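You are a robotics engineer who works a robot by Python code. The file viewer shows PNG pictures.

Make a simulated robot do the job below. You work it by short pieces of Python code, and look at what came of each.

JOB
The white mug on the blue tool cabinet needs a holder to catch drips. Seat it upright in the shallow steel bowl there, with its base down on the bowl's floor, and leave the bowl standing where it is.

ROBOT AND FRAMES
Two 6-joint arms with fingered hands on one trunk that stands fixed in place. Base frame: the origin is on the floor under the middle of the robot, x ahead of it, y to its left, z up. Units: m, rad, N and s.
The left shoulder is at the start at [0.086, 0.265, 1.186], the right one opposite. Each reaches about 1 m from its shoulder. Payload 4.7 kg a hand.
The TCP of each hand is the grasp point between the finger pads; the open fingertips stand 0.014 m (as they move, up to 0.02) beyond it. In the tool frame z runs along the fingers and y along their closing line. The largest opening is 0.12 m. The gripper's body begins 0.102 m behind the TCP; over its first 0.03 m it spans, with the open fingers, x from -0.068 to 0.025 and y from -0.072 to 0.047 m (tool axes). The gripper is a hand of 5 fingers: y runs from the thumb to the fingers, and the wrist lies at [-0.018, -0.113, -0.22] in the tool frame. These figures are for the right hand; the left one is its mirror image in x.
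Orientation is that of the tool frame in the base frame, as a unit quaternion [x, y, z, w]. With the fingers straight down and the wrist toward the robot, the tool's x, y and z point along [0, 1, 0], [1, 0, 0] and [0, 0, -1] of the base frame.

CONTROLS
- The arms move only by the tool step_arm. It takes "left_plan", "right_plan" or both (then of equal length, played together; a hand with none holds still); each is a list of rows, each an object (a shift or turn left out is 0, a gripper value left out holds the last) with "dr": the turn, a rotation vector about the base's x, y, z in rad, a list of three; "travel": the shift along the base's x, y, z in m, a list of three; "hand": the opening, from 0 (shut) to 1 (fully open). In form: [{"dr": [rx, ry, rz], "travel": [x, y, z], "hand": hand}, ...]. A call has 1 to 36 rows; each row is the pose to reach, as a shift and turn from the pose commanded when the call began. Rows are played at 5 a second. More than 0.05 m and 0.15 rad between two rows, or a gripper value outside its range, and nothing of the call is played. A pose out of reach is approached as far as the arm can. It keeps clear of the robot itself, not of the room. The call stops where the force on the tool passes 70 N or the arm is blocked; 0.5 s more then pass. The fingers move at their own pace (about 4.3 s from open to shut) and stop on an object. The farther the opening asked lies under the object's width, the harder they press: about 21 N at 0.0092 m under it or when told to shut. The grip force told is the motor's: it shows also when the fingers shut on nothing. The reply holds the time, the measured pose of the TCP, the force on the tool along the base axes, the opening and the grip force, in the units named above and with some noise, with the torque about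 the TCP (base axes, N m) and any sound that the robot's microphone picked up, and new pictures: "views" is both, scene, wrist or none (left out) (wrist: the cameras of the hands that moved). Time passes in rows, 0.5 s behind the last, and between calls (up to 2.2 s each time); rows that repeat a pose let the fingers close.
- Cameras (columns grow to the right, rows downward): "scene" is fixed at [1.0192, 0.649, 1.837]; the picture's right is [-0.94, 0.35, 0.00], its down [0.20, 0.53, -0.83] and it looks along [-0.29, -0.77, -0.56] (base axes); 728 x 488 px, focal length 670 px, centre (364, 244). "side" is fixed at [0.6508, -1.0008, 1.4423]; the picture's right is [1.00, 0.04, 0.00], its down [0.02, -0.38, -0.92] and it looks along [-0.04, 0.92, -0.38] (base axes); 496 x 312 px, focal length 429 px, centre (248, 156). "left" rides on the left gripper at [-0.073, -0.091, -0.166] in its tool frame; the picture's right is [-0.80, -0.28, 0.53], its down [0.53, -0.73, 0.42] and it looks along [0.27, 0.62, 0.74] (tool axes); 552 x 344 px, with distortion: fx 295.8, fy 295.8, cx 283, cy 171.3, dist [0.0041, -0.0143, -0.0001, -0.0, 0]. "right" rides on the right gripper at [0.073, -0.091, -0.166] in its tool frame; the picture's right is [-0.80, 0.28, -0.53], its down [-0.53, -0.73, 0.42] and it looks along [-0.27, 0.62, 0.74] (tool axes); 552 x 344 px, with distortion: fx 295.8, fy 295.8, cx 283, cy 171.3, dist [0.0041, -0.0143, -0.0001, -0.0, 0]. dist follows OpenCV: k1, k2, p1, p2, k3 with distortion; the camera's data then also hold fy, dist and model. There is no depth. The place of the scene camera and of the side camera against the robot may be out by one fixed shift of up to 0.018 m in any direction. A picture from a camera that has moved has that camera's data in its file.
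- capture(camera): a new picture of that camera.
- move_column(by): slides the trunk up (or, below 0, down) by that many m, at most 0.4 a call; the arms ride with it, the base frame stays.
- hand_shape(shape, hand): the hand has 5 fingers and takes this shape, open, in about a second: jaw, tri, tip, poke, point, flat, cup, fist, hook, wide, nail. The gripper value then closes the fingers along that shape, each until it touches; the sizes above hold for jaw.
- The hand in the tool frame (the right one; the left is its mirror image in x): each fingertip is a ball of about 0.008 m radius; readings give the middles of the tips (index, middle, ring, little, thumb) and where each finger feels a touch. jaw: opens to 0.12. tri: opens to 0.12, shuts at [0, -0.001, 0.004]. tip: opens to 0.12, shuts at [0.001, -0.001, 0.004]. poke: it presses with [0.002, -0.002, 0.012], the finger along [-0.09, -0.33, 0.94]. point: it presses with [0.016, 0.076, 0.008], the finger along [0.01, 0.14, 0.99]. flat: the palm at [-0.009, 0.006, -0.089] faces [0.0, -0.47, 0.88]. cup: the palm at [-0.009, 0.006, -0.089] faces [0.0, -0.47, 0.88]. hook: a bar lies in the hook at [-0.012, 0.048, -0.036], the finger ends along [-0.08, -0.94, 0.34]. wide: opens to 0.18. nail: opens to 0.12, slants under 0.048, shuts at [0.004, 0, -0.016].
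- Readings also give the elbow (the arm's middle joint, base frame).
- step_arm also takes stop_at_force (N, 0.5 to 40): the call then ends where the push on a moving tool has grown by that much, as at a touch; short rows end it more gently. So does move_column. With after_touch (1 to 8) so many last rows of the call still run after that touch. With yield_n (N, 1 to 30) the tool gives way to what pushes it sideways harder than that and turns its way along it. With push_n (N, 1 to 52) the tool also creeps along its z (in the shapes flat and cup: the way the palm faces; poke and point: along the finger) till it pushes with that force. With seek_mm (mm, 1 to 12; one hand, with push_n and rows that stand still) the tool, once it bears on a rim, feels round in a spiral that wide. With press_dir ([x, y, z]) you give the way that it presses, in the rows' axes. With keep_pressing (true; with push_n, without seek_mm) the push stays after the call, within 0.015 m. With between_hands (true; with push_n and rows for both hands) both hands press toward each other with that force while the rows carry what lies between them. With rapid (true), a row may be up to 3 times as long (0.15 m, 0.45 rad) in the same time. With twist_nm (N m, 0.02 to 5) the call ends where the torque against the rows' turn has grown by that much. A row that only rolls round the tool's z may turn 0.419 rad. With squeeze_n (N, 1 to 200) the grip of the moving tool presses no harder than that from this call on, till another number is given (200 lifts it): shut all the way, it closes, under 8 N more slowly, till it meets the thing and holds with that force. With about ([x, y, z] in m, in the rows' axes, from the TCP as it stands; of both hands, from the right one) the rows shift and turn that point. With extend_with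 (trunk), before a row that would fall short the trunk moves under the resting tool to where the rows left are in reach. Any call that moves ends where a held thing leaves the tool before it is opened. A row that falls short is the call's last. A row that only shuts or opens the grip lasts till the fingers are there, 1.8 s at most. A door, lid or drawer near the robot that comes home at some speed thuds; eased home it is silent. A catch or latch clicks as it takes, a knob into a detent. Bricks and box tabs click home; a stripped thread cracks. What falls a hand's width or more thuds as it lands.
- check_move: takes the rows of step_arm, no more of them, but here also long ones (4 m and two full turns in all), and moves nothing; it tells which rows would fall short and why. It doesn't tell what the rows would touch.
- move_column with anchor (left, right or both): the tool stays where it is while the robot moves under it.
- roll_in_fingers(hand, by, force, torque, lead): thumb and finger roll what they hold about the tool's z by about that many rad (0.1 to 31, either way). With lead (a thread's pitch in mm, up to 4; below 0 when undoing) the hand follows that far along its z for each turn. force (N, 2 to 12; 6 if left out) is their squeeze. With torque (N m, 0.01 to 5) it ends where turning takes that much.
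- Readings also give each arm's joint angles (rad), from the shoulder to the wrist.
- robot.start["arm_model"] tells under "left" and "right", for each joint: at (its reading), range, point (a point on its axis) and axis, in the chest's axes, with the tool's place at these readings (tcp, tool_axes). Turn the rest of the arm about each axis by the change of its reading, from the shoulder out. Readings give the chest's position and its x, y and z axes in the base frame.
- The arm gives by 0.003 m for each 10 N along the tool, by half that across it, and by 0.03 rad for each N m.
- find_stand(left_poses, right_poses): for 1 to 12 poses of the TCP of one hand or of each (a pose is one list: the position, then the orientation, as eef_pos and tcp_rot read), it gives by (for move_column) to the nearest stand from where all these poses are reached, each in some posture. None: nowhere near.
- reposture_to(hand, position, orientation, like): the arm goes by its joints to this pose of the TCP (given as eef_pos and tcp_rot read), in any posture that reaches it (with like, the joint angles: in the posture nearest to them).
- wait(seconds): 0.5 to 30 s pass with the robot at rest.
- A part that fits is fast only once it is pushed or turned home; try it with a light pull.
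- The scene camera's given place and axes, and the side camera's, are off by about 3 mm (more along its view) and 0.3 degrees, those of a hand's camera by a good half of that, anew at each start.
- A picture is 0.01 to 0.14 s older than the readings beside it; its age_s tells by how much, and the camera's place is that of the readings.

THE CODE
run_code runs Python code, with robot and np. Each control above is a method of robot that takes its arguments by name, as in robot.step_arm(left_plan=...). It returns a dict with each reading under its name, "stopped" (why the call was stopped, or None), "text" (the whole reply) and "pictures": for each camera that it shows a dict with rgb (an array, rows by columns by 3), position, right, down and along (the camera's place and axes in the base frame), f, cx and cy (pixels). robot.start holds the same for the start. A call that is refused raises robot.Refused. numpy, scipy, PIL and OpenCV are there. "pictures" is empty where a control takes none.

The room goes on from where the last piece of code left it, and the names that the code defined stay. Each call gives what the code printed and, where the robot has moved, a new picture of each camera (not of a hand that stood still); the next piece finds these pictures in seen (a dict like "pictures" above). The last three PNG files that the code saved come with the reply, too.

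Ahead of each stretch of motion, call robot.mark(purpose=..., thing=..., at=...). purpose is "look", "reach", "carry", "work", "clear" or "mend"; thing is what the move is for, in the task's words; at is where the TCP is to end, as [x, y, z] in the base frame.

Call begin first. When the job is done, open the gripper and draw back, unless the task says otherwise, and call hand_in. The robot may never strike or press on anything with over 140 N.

Request:
begin()

```text
The code runs in /workdir/runs/start0.
t: 0.0
left_eef_pos: [0.6862, 0.4947, 1.062]
left_tcp_rot: [0.707, 0.707, 0.0, 0.0]
left_ft_force: [-0.2, -0.2, 0.1]
left_torque: [0.03, 0.01, 0.0]
left_grip_width: 0.1196
left_finger_force: 0.1
left_shape: jaw
left_fingertips: [[-0.0071, 0.0678, 0.0047], [0.0129, 0.0681, 0.0054], [0.0328, 0.0693, 0.0001], [0.0509, 0.0676, -0.0218], [-0.0003, -0.0684, 0.0028]]
left_joint angles: [0.775, 0.986, 0.0, 1.693, 0.939, -1.745, 0.309]
left_elbow: [0.3366, 0.5859, 1.0613]
right_eef_pos: [0.4744, -0.5488, 1.2999]
right_tcp_rot: [0.707, 0.707, -0.001, -0.002]
right_ft_force: [0.0, -0.2, -0.6]
right_torque: [-0.04, 0.0, 0.01]
right_grip_width: 0.1195
right_finger_force: 0.1
right_shape: jaw
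right_fingertips: [[0.0072, 0.0677, 0.0039], [-0.013, 0.0682, 0.0052], [-0.0322, 0.0695, 0.0001], [-0.0508, 0.0667, -0.0217], [-0.0002, -0.0701, 0.0027]]
right_joint angles: [0.602, 1.967, 0.0, 1.785, 1.885, -1.435, 0.374]
right_elbow: [0.087, -0.6553, 1.3585]
trunk travel left (down, up): [-0.657, 0.283]
chest position: [0.0032, -0.0008, 1.1792]
chest axes: [[1.0, 0.0, -0.0033], [0.0, 1.0, 0.0003], [0.0033, -0.0003, 1.0]]
at 0 s; pictures: scene, right, left, side
```

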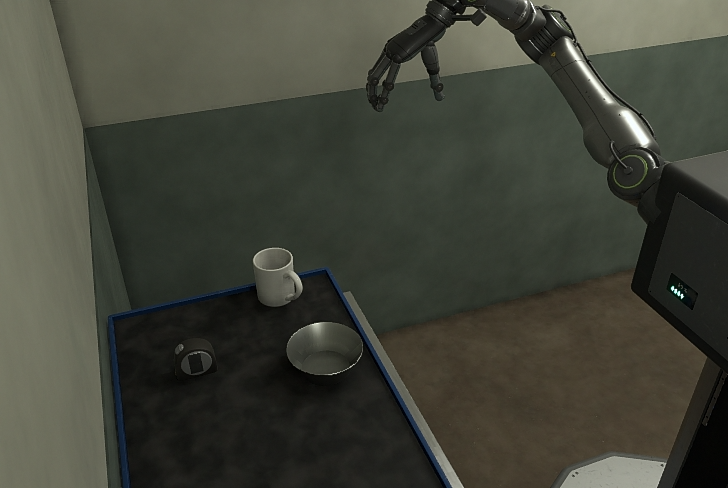

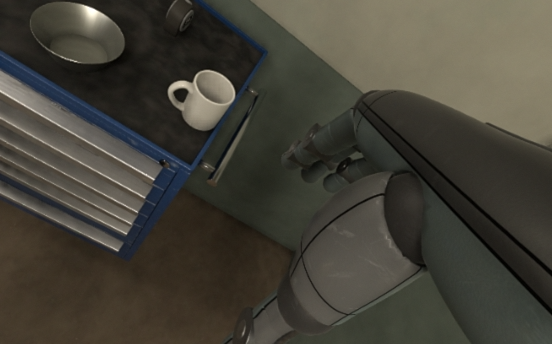

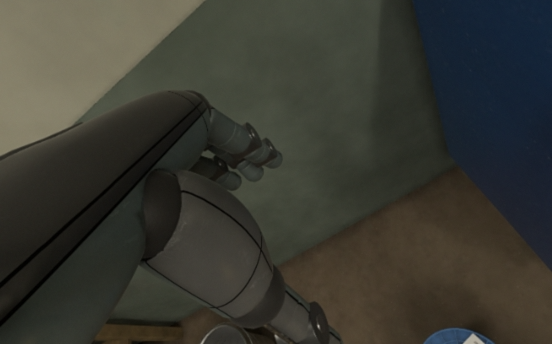

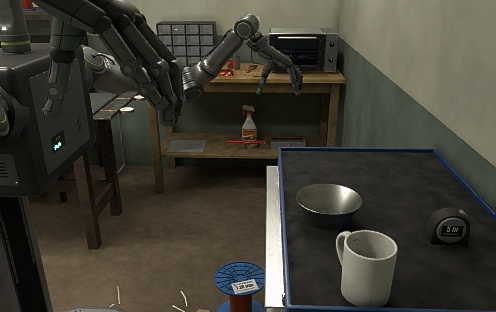

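```python
from PIL import Image
import cv2
S=robot.start
print(S.keys())
P=S['pictures']
for k,p in P.items():
    print(k,{a:(b if a!='rgb' else b.shape) for a,b in p.items()})
print(S['arm_model'])
def crop(p,box,sc,name,gain=1.0):
    im=p['rgb'][box[1]:box[3],box[0]:box[2]]
    im=cv2.resize(im,None,fx=sc,fy=sc,interpolation=cv2.INTER_CUBIC)
    im=np.clip(255*(im/255.)**(1/gain),0,255).astype(np.uint8)
    Image.fromarray(im).save(name)
crop(P['scene'],(230,230,390,390),6,'a.png',1.4)
crop(P['side'],(270,170,420,312),6,'b.png',1.4)
crop(P['right'],(10,0,280,180),4,'c.png',1.4)
```

```text
dict_keys(['stopped', 'text', 't', 'left_eef_pos', 'left_tcp_rot', 'left_ft_force', 'left_torque', 'left_grip_width', 'left_finger_force', 'left_shape', 'left_fingertips', 'left_joint angles', 'left_elbow', 'right_eef_pos', 'right_tcp_rot', 'right_ft_force', 'right_torque', 'right_grip_width', 'right_finger_force', 'right_shape', 'right_fingertips', 'right_joint angles', 'right_elbow', 'trunk travel left (down, up)', 'chest position', 'chest axes', 'pictures', 'arm_model'])
scene {'position': array([1.0192, 0.649 , 1.837 ]), 'right': array([-0.9356,  0.353 ,  0.    ]), 'down': array([ 0.199 ,  0.5274, -0.826 ]), 'along': array([-0.2915, -0.7728, -0.5637]), 'f': 670.4, 'cx': 364.0, 'cy': 244.0, 'age_s': 0.029, 'rgb': (488, 728, 3)}
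right {'position': array([ 0.3835, -0.4766,  1.4645]), 'right': array([ 0.2807, -0.8036,  0.5247]), 'down': array([-0.7329, -0.5325, -0.4234]), 'along': array([ 0.6197, -0.2656, -0.7385]), 'f': 295.8, 'cx': 283.0, 'cy': 171.3, 'fy': 295.8, 'dist': array([ 0.0041, -0.0143, -0.0001, -0.    ,  0.    ]), 'model': 'radial', 'age_s': 0.048, 'rgb': (344, 552, 3)}
left {'position': array([0.5966, 0.4221, 1.2265]), 'right': array([-0.2802, -0.8033, -0.5255]), 'down': array([-0.7337,  0.5323, -0.4224]), 'along': array([ 0.619 ,  0.2672, -0.7385]), 'f': 295.8, 'cx': 283.0, 'cy': 171.3, 'fy': 295.8, 'dist': array([ 0.0041, -0.0143, -0.0001, -0.    ,  0.    ]), 'model': 'radial', 'age_s': 0.038, 'rgb': (344, 552, 3)}
side {'position': array([ 0.6508, -1.0008,  1.4423]), 'right': array([0.9991, 0.0431, 0.    ]), 'down': array([ 0.0164, -0.3811, -0.9244]), 'along': array([-0.0399,  0.9235, -0.3814]), 'f': 428.6, 'cx': 248.0, 'cy': 156.0, 'age_s': 0.039, 'rgb': (312, 496, 3)}
{'left': {'at': [0.77528, 0.98663, 0.0, 1.69349, 0.93951, -1.7462, 0.30875], 'range': [[-1.15192, 2.96706], [-0.40143, 2.56563], [0.0, 0.0], [0.03491, 2.51327], [-2.86234, 2.86234], [-2.00713, 2.00713], [-3.00197, 3.00197]], 'point': [[0.0661, 0.1916, 0.0005], [0.0817, 0.2653, 0.0066], [0.1511, 0.3638, -0.0368], [0.3363, 0.5868, -0.1163], [0.4234, 0.5795, -0.0507], [0.5653, 0.5132, 0.1061], [0.5987, 0.5131, 0.0624]], 'axis': [[0.001, -0.9554, -0.2952], [0.712, -0.2066, 0.6711], [0.0, 0.0, 0.0], [0.4459, -0.6053, -0.6594], [-0.6402, 0.2992, -0.7075], [-0.2418, -0.9527, -0.184], [-0.6062, 0.0003, 0.7953]], 'slides': [False, False, False, False, False, False, False], 'tcp': [0.68, 0.4952, -0.1135], 'tool_axes': [[0.0001, 1.0, -0.0002], [1.0, -0.0001, 0.0055], [0.0055, -0.0002, -1.0]]}, 'right': {'at': [0.60127, 1.96734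, 0.0, 1.78617, 1.88443, -1.43536, 0.37333], 'range': [[-1.15192, 2.96706], [-0.40143, 2.56563], [0.0, 0.0], [0.03491, 2.51327], [-2.86234, 2.86234], [-2.00713, 2.00713], [-3.00197, 3.00197]], 'point': [[0.0661, -0.1909, 0.0006], [0.0787, -0.2653, 0.0044], [0.0715, -0.3841, 0.0518], [0.0815, -0.6558, 0.1801], [0.1705, -0.6463, 0.2426], [0.3514, -0.5661, 0.3428], [0.3847, -0.5661, 0.299]], 'axis': [[-0.001, -0.9553, 0.2958], [-0.8228, -0.1673, -0.5432], [0.0, 0.0, 0.0], [-0.5656, 0.3349, 0.7536], [0.8157, 0.3616, 0.4515], [0.2899, -0.931, 0.2218], [0.6062, -0.0008, -0.7953]], 'slides': [False, False, False, False, False, False, False], 'tcp': [0.466, -0.5484, 0.1231], 'tool_axes': [[0.0002, 1.0, -0.0008], [1.0, -0.0002, 0.0055], [0.0055, -0.0008, -1.0]]}}
at 0 s; pictures: a.png, b.png, c.png
```

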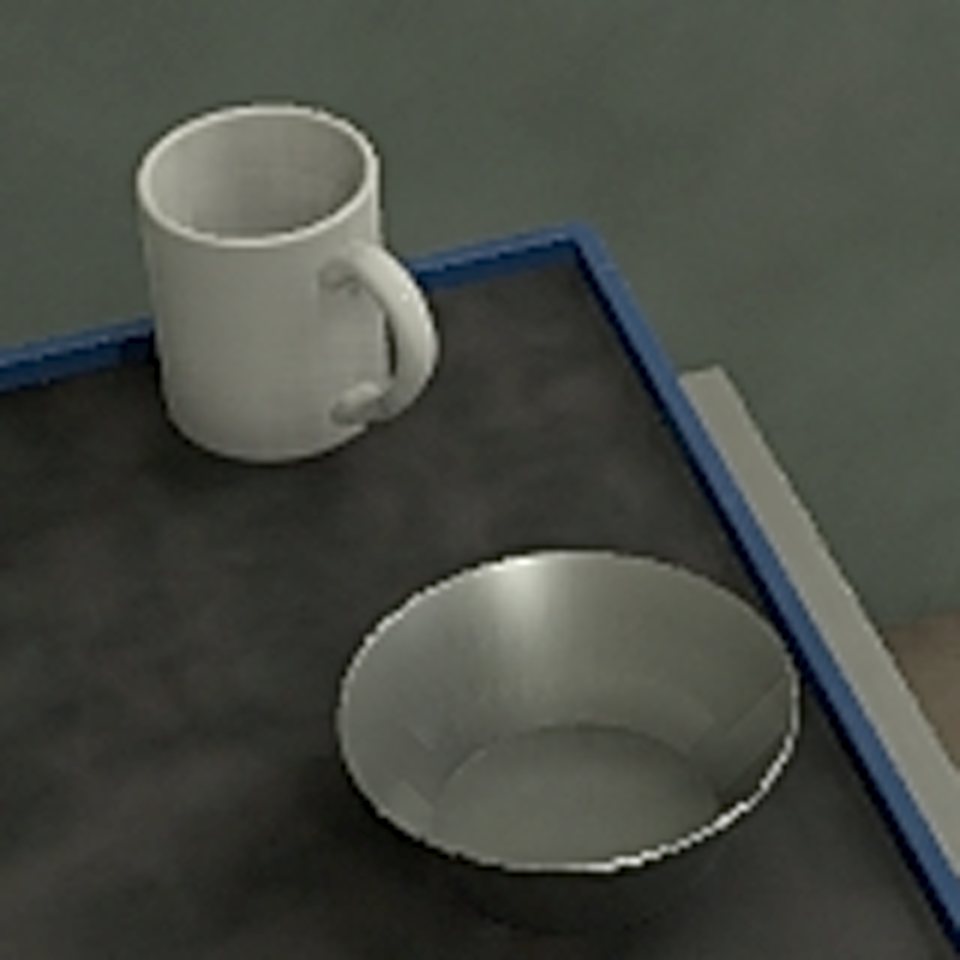

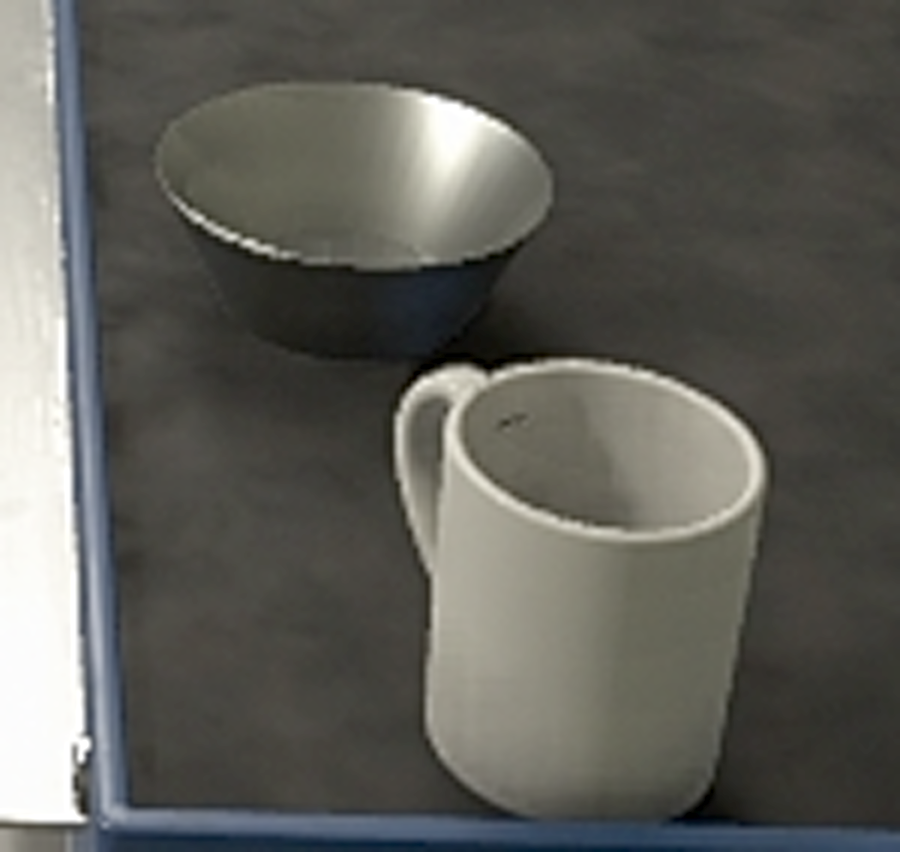

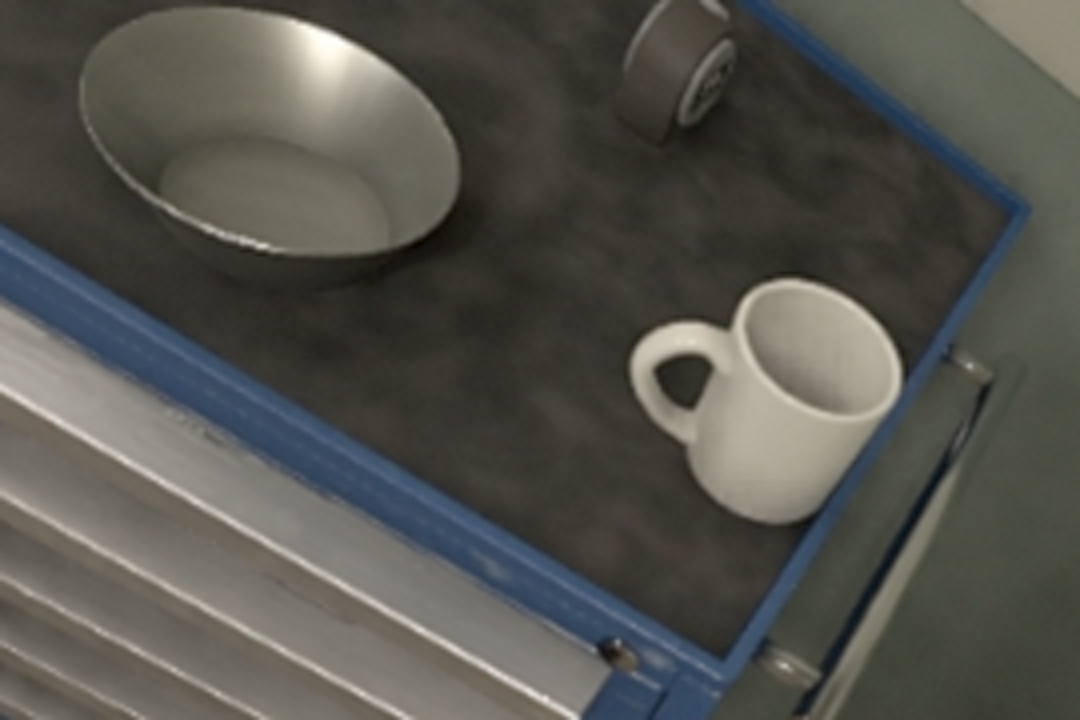

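```python
from scipy.optimize import least_squares
from scipy.spatial.transform import Rotation as Rot
def proj(p,X,sh=np.zeros(3)):
    d=np.atleast_2d(X)-(p['position']+sh)
    x=d@p['right']/(d@p['along']); y=d@p['down']/(d@p['along'])
    if 'dist' in p:
        k=p['dist'];r2=x*x+y*y;s=1+k[0]*r2+k[1]*r2*r2;x=x*s;y=y*s
    return np.c_[p['cx']+p['f']*x,p['cy']+p['f']*y]
def ray(p,uv):
    x=(uv[0]-p['cx'])/p['f'];y=(uv[1]-p['cy'])/p['f']
    if 'dist' in p:
        k=p['dist'];x0,y0=x,y
        for i in range(8):
            r2=x*x+y*y;s=1+k[0]*r2+k[1]*r2*r2;x=x0/s;y=y0/s
    d=p['along']+x*p['right']+y*p['down'];return d/np.linalg.norm(d)
def uncrop(pts,box,sc): return (np.array(pts,float)+.5)/sc-.5+np.array(box[:2])
def circ(c,r,n=720):
    a=np.linspace(0,2*np.pi,n);return np.array(c)+r*np.c_[np.cos(a),np.sin(a),0*a]
def cres(p,c,r,pts,sh=np.zeros(3)):
    q=proj(p,circ(c,r),sh)
    return np.array([cv2.pointPolygonTest((q*100).astype(np.float32),(float(u*100),float(v*100)),True)/100 for u,v in pts])
bx={'scene':((230,230,390,390),6),'side':((270,170,420,312),6),'right':((10,0,280,180),4)}
mug={'scene':[(143,185),(170,137),(215,113),(270,106),(330,117),(372,160),(355,203),(305,233),(240,243),(180,231)],
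'side':[(452,430),(480,385),(560,364),(650,376),(730,420),(760,470),(735,517),(640,538),(550,523),(480,483)],
'right':[(738,325),(755,293),(795,282),(850,303),(890,350),(897,385),(880,411),(845,418),(790,398),(750,357)]}
bowl={'scene':[(340,720),(370,640),(450,578),(560,552),(680,568),(770,628),(798,695),(770,775),(690,842),(570,868),(450,850),(370,790)],
'side':[(157,165),(195,108),(310,83),(430,96),(520,140),(552,190),(520,243),(400,267),(280,255),(195,218)],
'right':[(82,95),(110,35),(200,7),(320,28),(420,95),(460,175),(430,232),(320,256),(220,237),(125,175)]}
mug={k:uncrop(v,*bx[k]) for k,v in mug.items()};bowl={k:uncrop(v,*bx[k]) for k,v in bowl.items()}
def f(x):
    r=[]
    for k in bx:
        sh=x[8:11] if k!='right' else np.zeros(3)
        r+=list(cres(P[k],x[:3],x[3],mug[k],sh))+list(cres(P[k],x[4:7],x[7],bowl[k],sh))
    return np.r_[r,x[8:11]/0.02]
o=least_squares(f,[.82,-.35,1.05,.04,.79,-.1,1,.08,0,0,0],diff_step=None,x_scale=.01,jac=lambda x:np.array([(f(x+e*1e-4)-f(x-e*1e-4))/2e-4 for e in np.eye(11)]).T)
print(o.x.round(4),np.abs(o.fun).max(),o.fun.std())
def tri(obs):
    A=np.zeros((3,3));b=np.zeros(3)
    for p,uv,sh in obs:
        d=ray(p,uv);M=np.eye(3)-np.outer(d,d);A+=M;b+=M@(p['position']+sh)
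    return np.linalg.solve(A,b)
sh=o.x[8:11];Z=np.zeros(3)
SH={'scene':sh,'side':sh,'right':Z}
print('corner',tri([(P[k],uncrop(v,*bx[k]),SH[k]) for k,v in {'scene':(583,230),'side':(108,820),'right':(725,672)}.items()]))
```

```text
[ 0.8103 -0.4371  1.0522  0.0389  0.7757 -0.2033  1.0087  0.068  -0.0024
 -0.0068 -0.0105] 3.795093790496998 1.2626551877866148
corner [ 0.68361851 -0.4813073   0.96558519]
at 0 s; pictures: none, as the robot has not moved
```

```python
def adj(p,t,w):
    q=dict(p);R=Rot.from_rotvec(w).as_matrix()
    q['position']=p['position']+t
    for a in('right','down','along'):q[a]=R@p[a]
    return q
cor={k:uncrop(v,*bx[k]) for k,v in {'scene':(583,230),'side':(108,820),'right':(725,672)}.items()}
mbase={'scene':[(170,415),(205,448),(270,463),(330,450)],'side':[(430,740),(460,785),(505,810),(690,808),(712,780)],'right':[(692,470),(720,503),(770,523),(810,515)]}
mbase={k:uncrop(v,*bx[k]) for k,v in mbase.items()}
bfl={'scene':[(435,800),(470,757),(530,730),(590,724),(660,737),(710,775)],'right':[(160,185),(185,150),(240,138),(310,152),(365,188),(388,225)]}
bfl={k:uncrop(v,*bx[k]) for k,v in bfl.items()}
def cams(x):
    return {k:adj(P[k],x[11+6*i:14+6*i]+(x[8:11] if k!='right' else 0),x[14+6*i:17+6*i]) for i,k in enumerate(bx)}
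def f(x):
    r=[];C=cams(x)
    for k in bx:
        r+=list(cres(C[k],x[:3],x[3],mug[k]))+list(cres(C[k],x[4:7],x[7],bowl[k]))
        r+=list(proj(C[k],x[29:32])[0]-cor[k])
        r+=list(cres(C[k],[x[0],x[1],x[32]],x[33],mbase[k]))
        if k in bfl: r+=list(cres(C[k],[x[4],x[5],x[34]],x[35],bfl[k]))
    sig=np.r_[[.01]*3,[.003]*3,[.004]*3,[.003]*3,[.004]*3,[.002]*3,[.0025]*3]
    return np.r_[np.array(r)/.5,x[8:29]/sig]
x0=np.r_[o.x,np.zeros(18),.684,-.481,.966,.96,.04,.96,.04]
def J(f,x,h=1e-4): return np.array([(f(x+e*h)-f(x-e*h))/(2*h) for e in np.eye(len(x))]).T
o2=least_squares(f,x0,x_scale=.01,jac=lambda x:J(f,x))
x=o2.x;sd=np.sqrt(np.diag(np.linalg.inv(o2.jac.T@o2.jac)))
print(x.round(4),sd.round(4),np.abs(o2.fun).max(),o2.fun.std())
C=cams(x)
for k,n in zip(bx,'abc'):
    box,sc=bx[k];im=np.array(Image.open(n+'.png')).copy()
    for c,r in [(x[:3],x[3]),(x[4:7],x[7]),([x[0],x[1],x[32]],x[33]),([x[4],x[5],x[34]],x[35])]:
        q=(proj(C[k],circ(c,r))-box[:2]+.5)*sc-.5
        cv2.polylines(im,[q.round().astype(np.int32)],True,(255,0,0),1)
    Image.fromarray(im).save(n+'2.png')
for nm,d in {'handle top root':{'scene':(340,270),'right':(728,350)},'handle low root':{'scene':(350,410),'right':(693,430)},'outer':{'scene':(420,345),'right':(642,368),'side':(405,440)}}.items():
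    print(nm,tri([(C[k],uncrop(v,*bx[k]),Z) for k,v in d.items()]))
```

```text
[ 8.0720e-01 -4.3800e-01  1.0564e+00  3.8400e-02  7.7460e-01 -2.0520e-01
  1.0112e+00  6.7800e-02 -3.0000e-03 -2.9000e-03 -4.9000e-03  1.0000e-03
 -5.0000e-04  9.0000e-04 -1.1000e-03 -2.0000e-03  1.6000e-03 -1.3000e-03
  2.0000e-04 -1.3000e-03 -3.9000e-03  1.3000e-03  5.2000e-03  1.0000e-04
  1.0000e-04  2.0000e-04 -6.0000e-04 -1.2000e-03 -1.2000e-03  6.8210e-01
 -4.8240e-01  9.6990e-01  9.6430e-01  3.8100e-02  9.6080e-01  4.4500e-02] [0.0027 0.0024 0.0027 0.0002 0.0026 0.0025 0.0027 0.0003 0.0037 0.0036
 0.0039 0.0027 0.003  0.0027 0.0026 0.003  0.0024 0.0026 0.0029 0.0027
 0.0026 0.0032 0.0025 0.002  0.002  0.002  0.0021 0.0023 0.0022 0.0026
 0.0025 0.0029 0.003  0.0006 0.003  0.0006] 1.2881447113628475 0.5159269977207107
handle top root [ 0.79045951 -0.40322703  1.03673509]
handle low root [ 0.79015001 -0.40488535  0.97571841]
outer [ 0.76948433 -0.37778962  1.01721853]
at 0 s; pictures: a2.png, b2.png, c2.png
```

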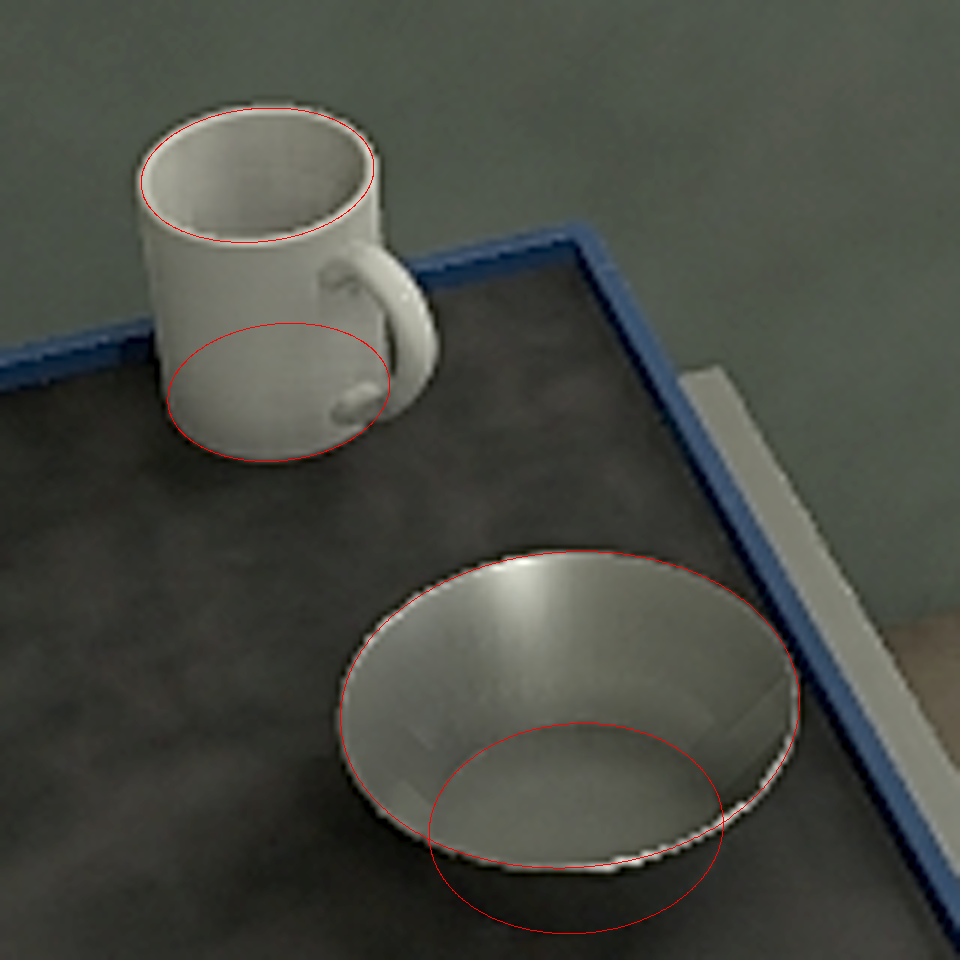

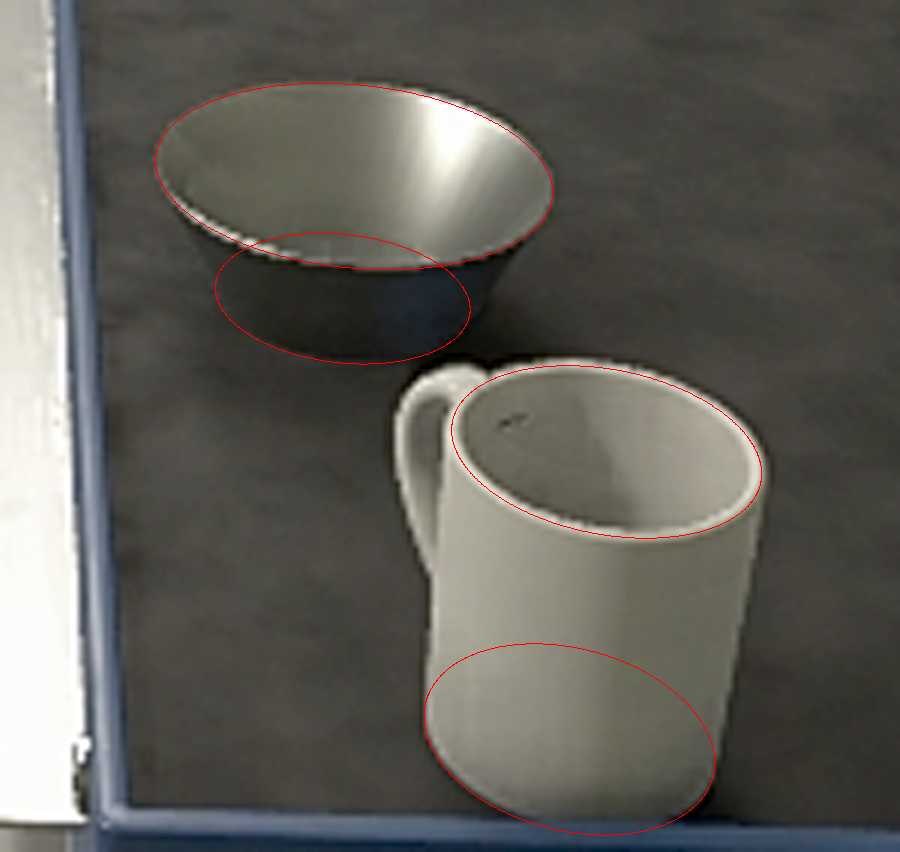

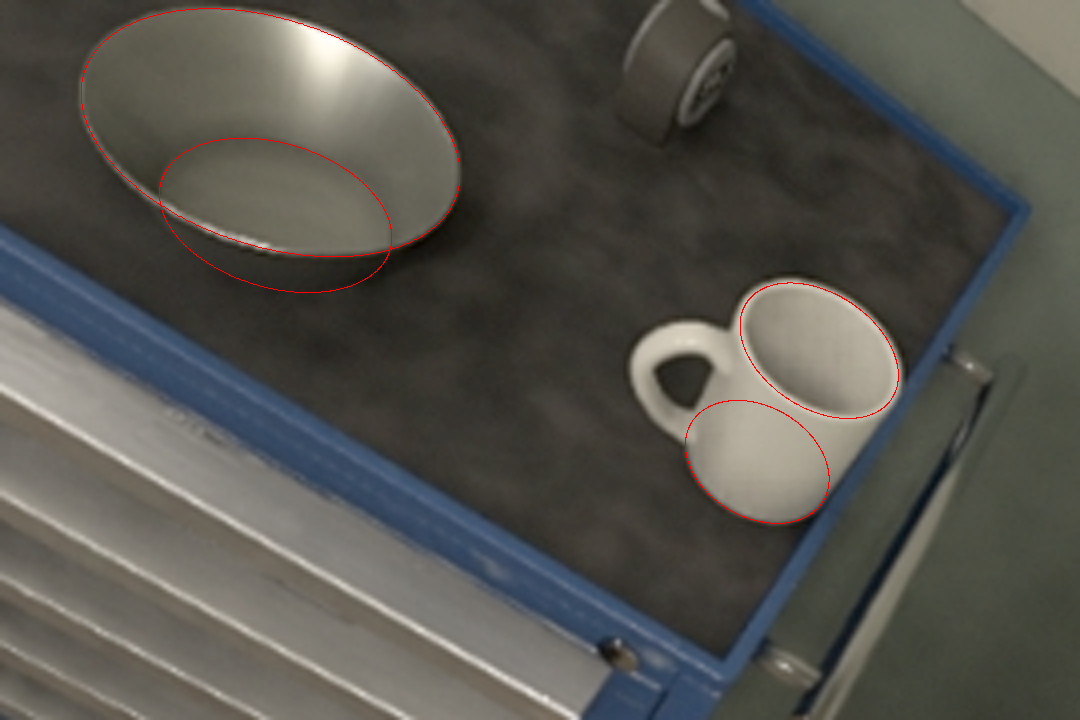

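```python
def avg(cam,n=8):
    L=[robot.capture(camera=cam)['pictures'][cam] for i in range(n)]
    p=dict(L[-1]);p['rgb']=np.mean([l['rgb'] for l in L],0).round().astype(np.uint8)
    for a in ('position','right','down','along'):p[a]=np.mean([l[a] for l in L],0)
    return p
A={k:avg(k) for k in bx}
print({a:A['right'][a]-P['right'][a] for a in ('position','along')})
bx2={'scene':((245,240,315,315),14),'side':((328,222,406,312),12),'right':((160,62,245,140),12)}
for k,n in zip(bx,'abc'): crop(A[k],*bx2[k],n+'.png',1.3)
```

```text
{'position': array([ 5.55111512e-17,  5.55111512e-17, -2.22044605e-16]), 'along': array([0., 0., 0.])}
at 0 s; pictures: a.png, b.png, c.png
```

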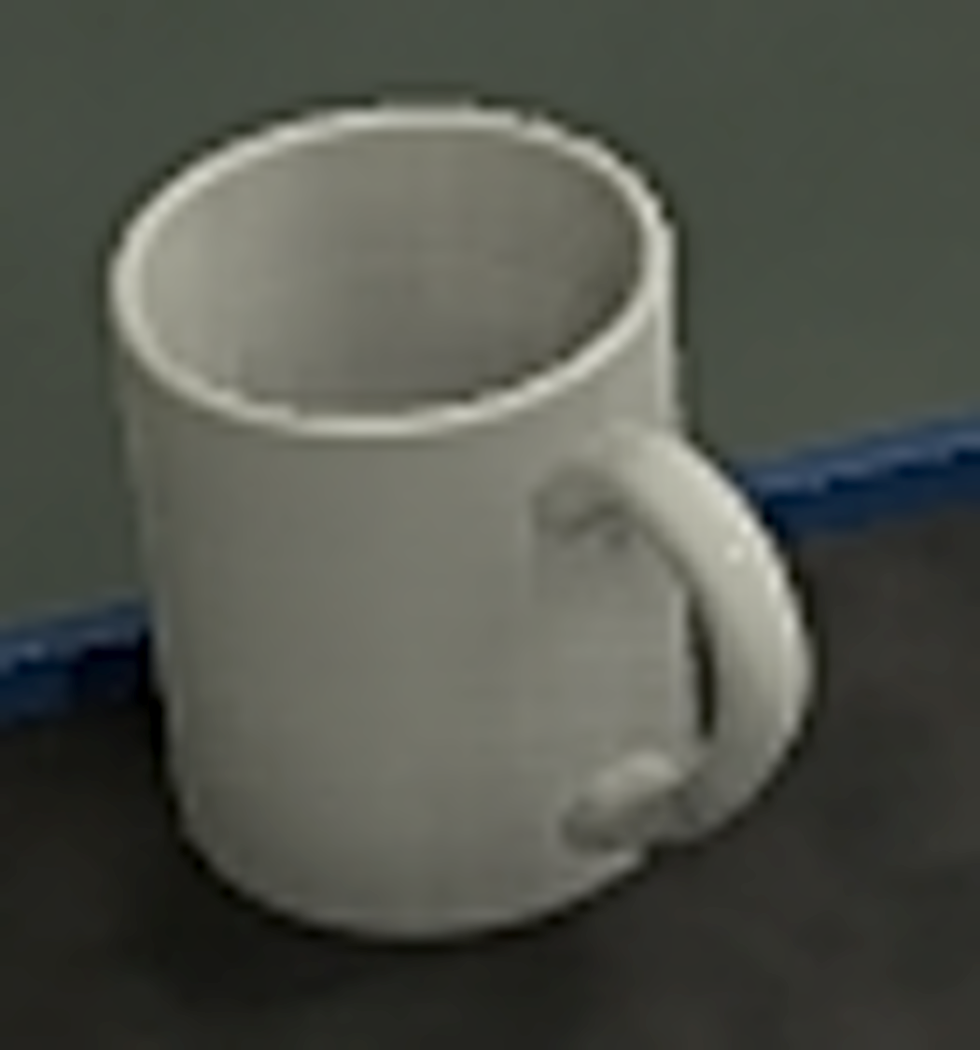

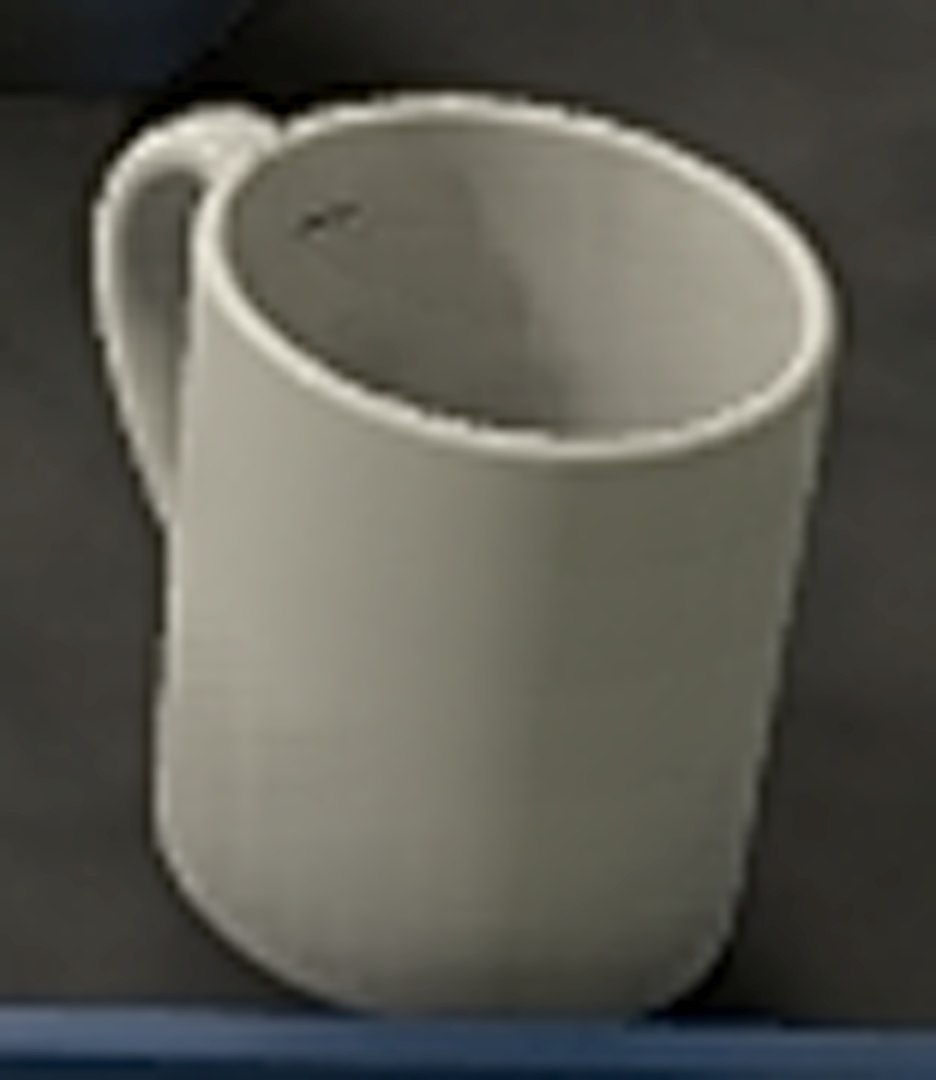

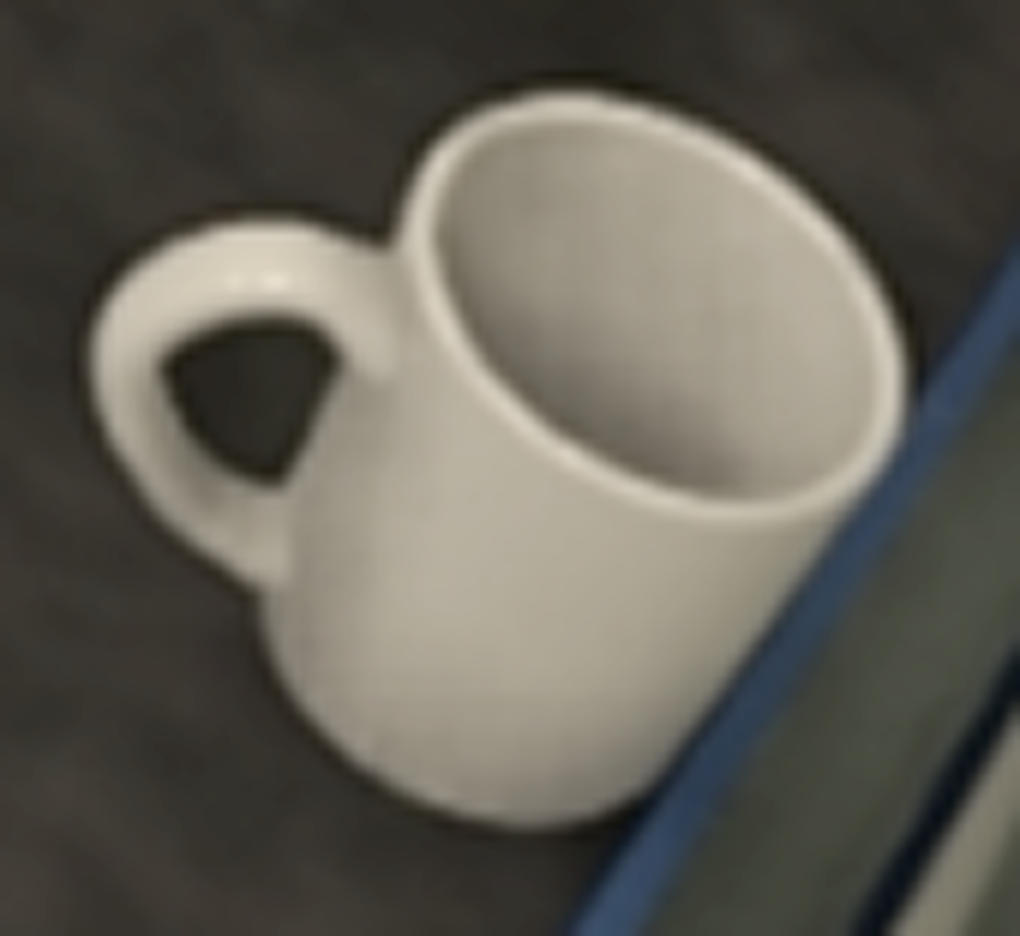

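```python
M=x[:3].copy();B=x[4:7].copy()
hc={'right':[(370,300),(320,278),(260,268),(190,285),(140,325),(127,375),(145,435),(195,500),(260,540)],
'scene':[(580,490),(640,475),(700,520),(745,590),(762,670),(745,750),(690,805),(600,815)]}
hc={k:uncrop(v,*bx2[k]) for k,v in hc.items()}
def onplane(p,uv,ang):
    u=np.array([np.cos(ang),np.sin(ang),0]);n=np.array([-u[1],u[0],0])
    d=ray(p,uv);t=((M-p['position'])@n)/(d@n);X=p['position']+t*d
    return (X-M)@u,X[2]-.96
for a in (115,118,121,124):
    print(a)
    for k in hc: print(k,[tuple((np.array(onplane(C[k],uv,np.radians(a)))*1000).round().astype(int).tolist()) for uv in hc[k]])
bx3={'scene':((280,312,372,392),11),'side':((290,178,368,236),12),'right':((22,0,132,80),9)}
for k,n in zip(bx,'abc'): crop(A[k],*bx3[k],n+'.png',1.9)
```

```text
115
right [(40, 77), (48, 79), (57, 77), (65, 69), (70, 57), (69, 45), (63, 32), (52, 20), (40, 14)]
scene [(39, 77), (53, 87), (66, 86), (75, 78), (77, 65), (72, 48), (59, 31), (38, 17)]
118
right [(41, 80), (49, 82), (58, 80), (66, 72), (70, 61), (70, 49), (64, 36), (53, 23), (41, 17)]
scene [(37, 75), (50, 84), (62, 82), (70, 74), (73, 61), (68, 44), (55, 27), (35, 15)]
121
right [(42, 82), (50, 84), (59, 83), (67, 76), (71, 65), (71, 53), (65, 40), (54, 27), (42, 20)]
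scene [(35, 72), (47, 81), (59, 78), (66, 70), (69, 56), (64, 40), (52, 24), (33, 13)]
124
right [(43, 85), (51, 87), (60, 87), (68, 80), (73, 70), (72, 58), (66, 44), (55, 30), (42, 23)]
scene [(33, 71), (45, 78), (56, 75), (63, 66), (65, 53), (61, 36), (49, 21), (31, 11)]
at 0 s; pictures: a.png, b.png, c.png
```

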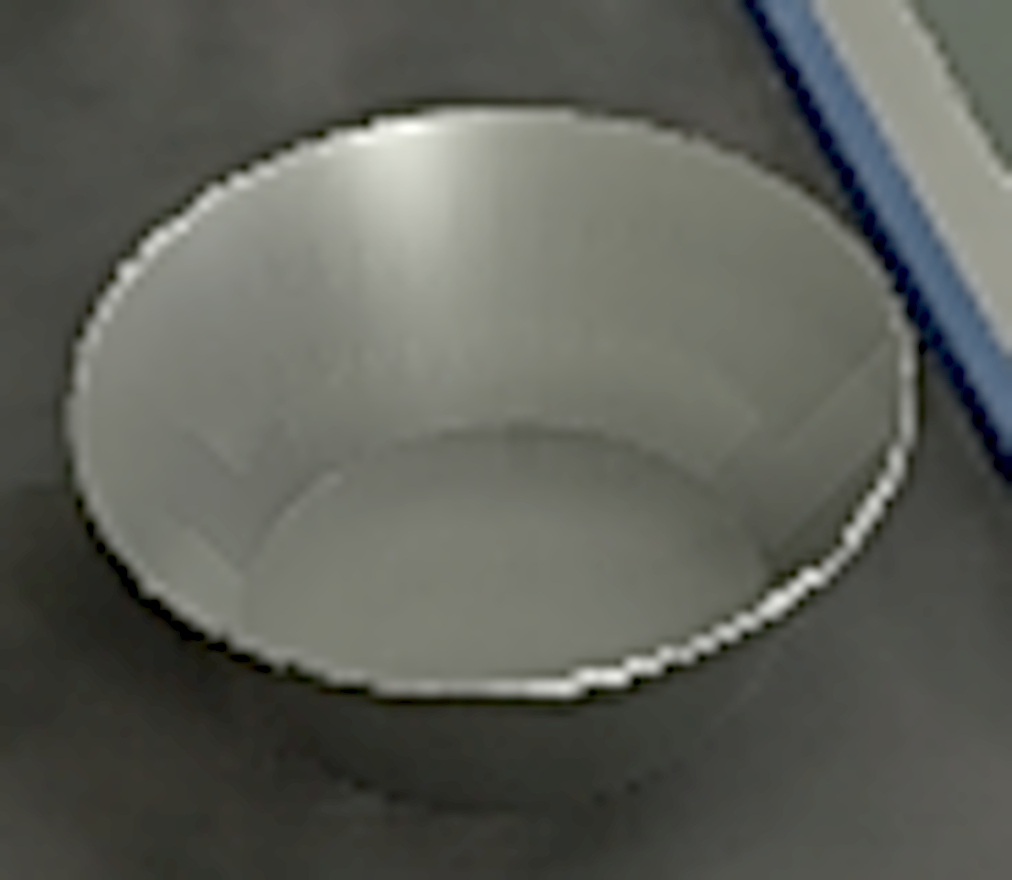

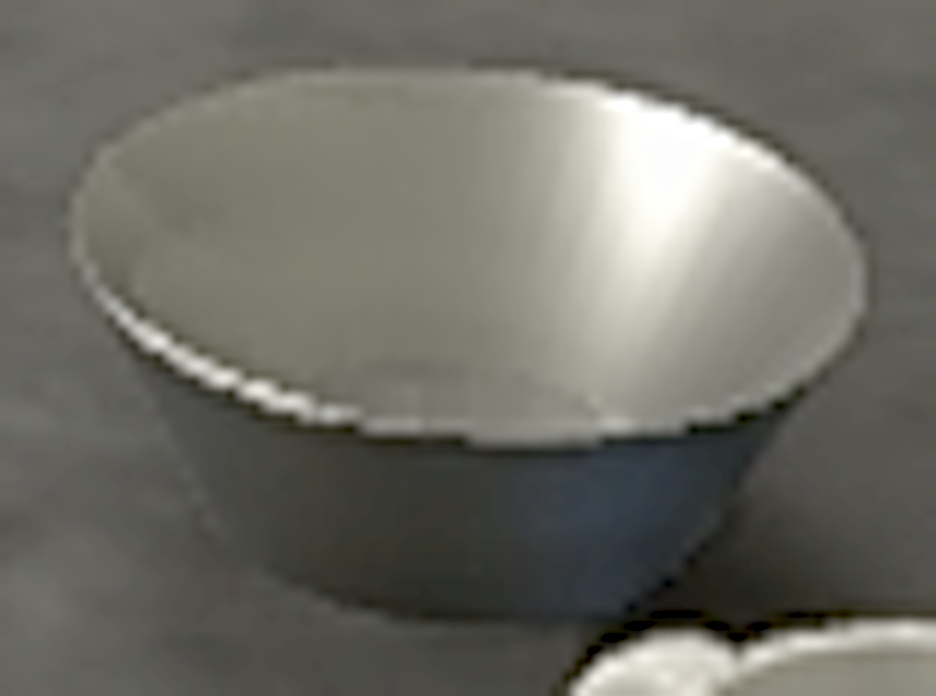

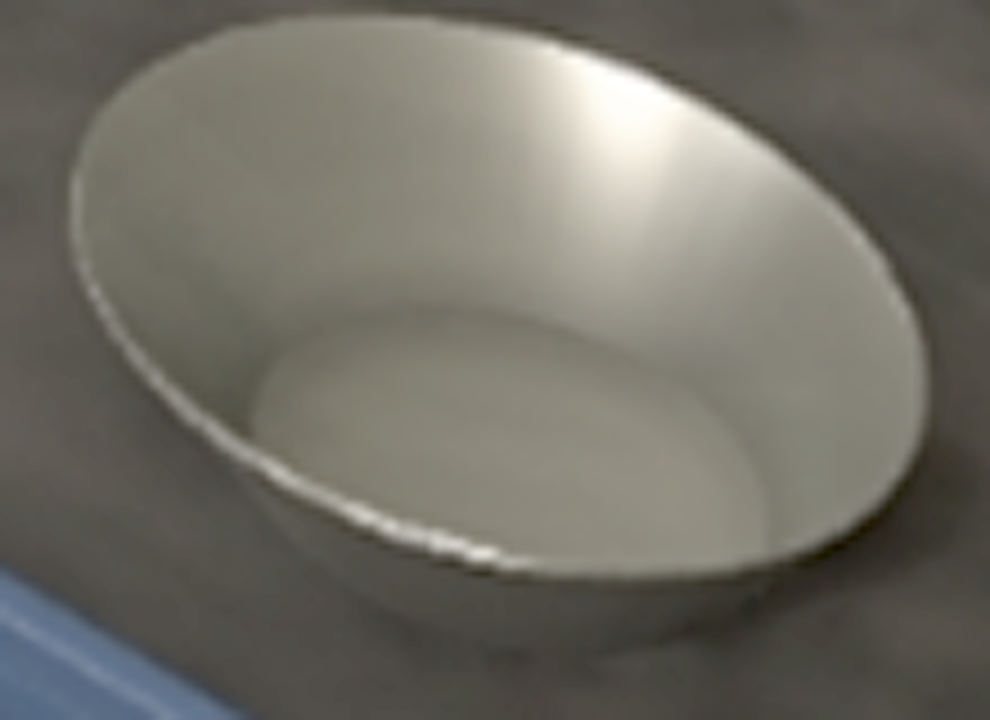

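```python
R0=Rot.from_matrix(np.array([[0,1,0],[1,0,0],[0,0,-1.]]).T)
def Ry(deg): return Rot.from_rotvec([0,0,np.radians(deg)])*R0
def ease(t): return t*t*(3-2*t)
def bez(pts,s):
    p=np.array(pts,float)
    while len(p)>1:p=p[:-1]*(1-s)+p[1:]*s
    return p[0]
def plan(p0,r0,ctrl,r1,n,hand=None):
    w=(r1*r0.inv()).as_rotvec();rows=[]
    for i in range(1,n+1):
        s=ease(i/n);r={'travel':(bez([p0]+list(ctrl),s)-p0).tolist(),'dr':(w*s).tolist()}
        if hand is not None:r['hand']=hand
        rows.append(r)
    return rows
p0=np.array(S['right_eef_pos']);r0=Rot.from_quat(S['right_tcp_rot'])
for yaw in (0,15,25):
    rg=Ry(yaw);w=(rg*r0.inv()).as_rotvec().tolist()
    rows=[{'travel':(np.array(p)-p0).tolist(),'dr':w} for p in [(.807,-.435,1.11),(.807,-.435,1.038),(.807,-.435,1.12),(.777,-.207,1.12),(.777,-.207,1.038),(.777,-.207,1.13),(.6,-.4,1.22)]]
    print(yaw,robot.check_move(right_plan=rows)['text'])
```

```text
0 right hand would fall short: row 4, 6, 7 (row 4: joint 5 at its end (1 is at the shoulder); short by 0.022 m and 0.0 rad; the last pose is in reach with the trunk moved by 0.1 m; with extend_with the robot looks for a place from which the rows are in reach)
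right fingertips at the last pose, as now bent (base frame): [[0.665, -0.394, 1.215], [0.665, -0.414, 1.214], [0.666, -0.434, 1.219], [0.664, -0.452, 1.241], [0.528, -0.401, 1.216]]
15 right hand would fall short: row 7 (row 7: joint 5 at its end (1 is at the shoulder); short by 0.25 m and 0.0 rad; another posture of the arm reaches the last pose; with extend_with the robot looks for a place from which the rows are in reach)
right fingertips at the last pose, as now bent (base frame): [[0.661, -0.376, 1.215], [0.666, -0.396, 1.214], [0.672, -0.415, 1.219], [0.675, -0.433, 1.241], [0.531, -0.418, 1.216]]
25 right hand would fall short: row 7 (row 7: joint 5 at its end (1 is at the shoulder); short by 0.188 m and 0.017 rad; another posture of the arm reaches the last pose; with extend_with the robot looks for a place from which the rows are in reach)
right fingertips at the last pose, as now bent (base frame): [[0.656, -0.366, 1.215], [0.664, -0.384, 1.214], [0.674, -0.401, 1.219], [0.679, -0.419, 1.241], [0.535, -0.43, 1.216]]
at 0 s; pictures: scene, side
```

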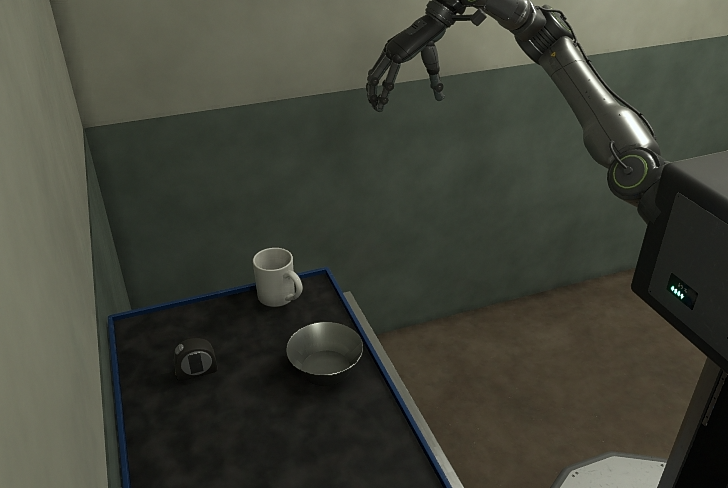

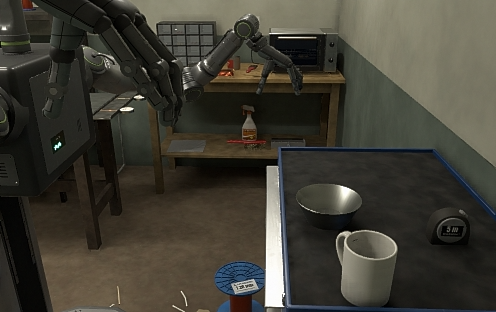

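```python
am=S['arm_model']['right'];cp=np.array(S['chest position']);ca=np.array(S['chest axes']).T
def fk(q):
    p=np.array(am['tcp']);R=np.array(am['tool_axes']).T;e=np.array(am['point'][3])
    for i in range(6,-1,-1):
        Q=Rot.from_rotvec(np.array(am['axis'][i])*(q[i]-am['at'][i])).as_matrix();o_=np.array(am['point'][i])
        p=o_+Q@(p-o_);R=Q@R
        if i<3:e=o_+Q@(e-o_)
    return cp+ca@p,ca@R,cp+ca@e
def ik(p,r,q0):
    def g(q):
        a,b,_=fk(q);return np.r_[a-p,.3*(Rot.from_matrix(b)*r.inv()).as_rotvec(),q[2]]
    o=least_squares(g,q0);return o.x,o.cost
for yaw in (20,29,40):
    q=np.array(am['at']);print(yaw)
    for p in [(.65,-.5,1.24),(.807,-.435,1.11),(.807,-.435,1.038),(.777,-.207,1.12),(.777,-.207,1.038),(.777,-.207,1.15),(.74,-.33,1.18)]:
        q,c=ik(np.array(p),Ry(yaw),q);print(p,q.round(2),round(c,6),fk(q)[2].round(2))
rg=Ry(27)
G=M+rg.apply([.004,0,0]);G[2]=1.105
rows=plan(p0,r0,[(.76,-.45,1.24),G],rg,17)
print(G,robot.check_move(right_plan=rows)['text'])
print(max(np.linalg.norm(np.diff([r['travel'] for r in rows],axis=0),axis=1)))
```

```text
20
(0.65, -0.5, 1.24) [-0.51  2.71  0.    1.34  3.27 -0.81 -0.85] 0.0 [ 0.24 -0.46  1.52]
(0.807, -0.435, 1.11) [-1.05  3.04 -0.    0.89  3.8  -0.84 -1.02] 0.0 [ 0.41 -0.38  1.4 ]
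(0.807, -0.435, 1.038) [-1.13  3.06  0.    0.96  3.94 -0.73 -1.17] 0.0 [ 0.42 -0.37  1.37]
(0.777, -0.207, 1.12) [-0.78  3.36 -0.    1.3   3.99 -0.6  -0.94] 0.0 [ 0.38 -0.21  1.46]
(0.777, -0.207, 1.038) [-0.88  3.41  0.    1.37  4.26 -0.5  -1.2 ] 0.0 [ 0.4  -0.21  1.43]
(0.777, -0.207, 1.15) [-0.75  3.35 -0.    1.26  3.91 -0.64 -0.86] 0.0 [ 0.37 -0.22  1.47]
(0.74, -0.33, 1.18) [-0.69  3.1  -0.    1.34  3.74 -0.67 -0.94] 0.0 [ 0.34 -0.32  1.5 ]
29
(0.65, -0.5, 1.24) [ 1.14  1.11 -0.    1.39  1.33 -1.94 -0.15] 0.0 [ 0.37 -0.59  1.19]
(0.807, -0.435, 1.11) [ 1.17  0.76 -0.    1.05  0.93 -1.71 -0.4 ] 0.0 [ 0.46 -0.48  1.13]
(0.807, -0.435, 1.038) [ 1.04  0.73  0.    1.11  0.93 -1.63 -0.41] 0.0 [ 0.44 -0.48  1.08]
(0.777, -0.207, 1.12) [ 1.19  0.41 -0.    1.43  0.68 -1.91 -0.03] 0.0 [ 0.5  -0.35  1.08]
(0.777, -0.207, 1.038) [ 1.04  0.37  0.    1.49  0.63 -1.83 -0.07] 0.0 [ 0.47 -0.35  1.02]
(0.777, -0.207, 1.15) [ 1.24  0.43  0.    1.4   0.7  -1.93 -0.03] 0.0 [ 0.5  -0.35  1.11]
(0.74, -0.33, 1.18) [ 1.2   0.69 -0.    1.44  0.96 -1.95 -0.05] 0.0 [ 0.47 -0.45  1.13]
40
(0.65, -0.5, 1.24) [ 1.17  1.09 -0.    1.3   1.4  -1.97 -0.34] 0.0 [ 0.38 -0.58  1.2 ]
(0.807, -0.435, 1.11) [ 1.22  0.76 -0.    0.92  1.01 -1.73 -0.62] 0.0 [ 0.46 -0.47  1.15]
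(0.807, -0.435, 1.038) [ 1.09  0.73  0.    0.99  1.02 -1.66 -0.63] 0.0 [ 0.45 -0.48  1.1 ]
(0.777, -0.207, 1.12) [ 1.2   0.44  0.    1.36  0.81 -1.88 -0.2 ] 0.0 [ 0.5  -0.36  1.09]
(0.777, -0.207, 1.038) [ 1.06  0.4  -0.    1.42  0.76 -1.81 -0.24] 0.0 [ 0.47 -0.36  1.03]
(0.777, -0.207, 1.15) [ 1.26  0.45  0.    1.32  0.83 -1.9  -0.19] 0.0 [ 0.5  -0.35  1.12]
(0.74, -0.33, 1.18) [ 1.21  0.71  0.    1.36  1.06 -1.94 -0.22] 0.0 [ 0.47 -0.46  1.14]
[ 0.80538138 -0.43444741  1.105     ] every row is in reach
right fingertips at the last pose, as now bent (base frame): [[0.86, -0.398, 1.1], [0.869, -0.416, 1.099], [0.879, -0.433, 1.104], [0.885, -0.45, 1.126], [0.741, -0.466, 1.101]]
0.039077700534365725
at 0 s; pictures: scene, side
```

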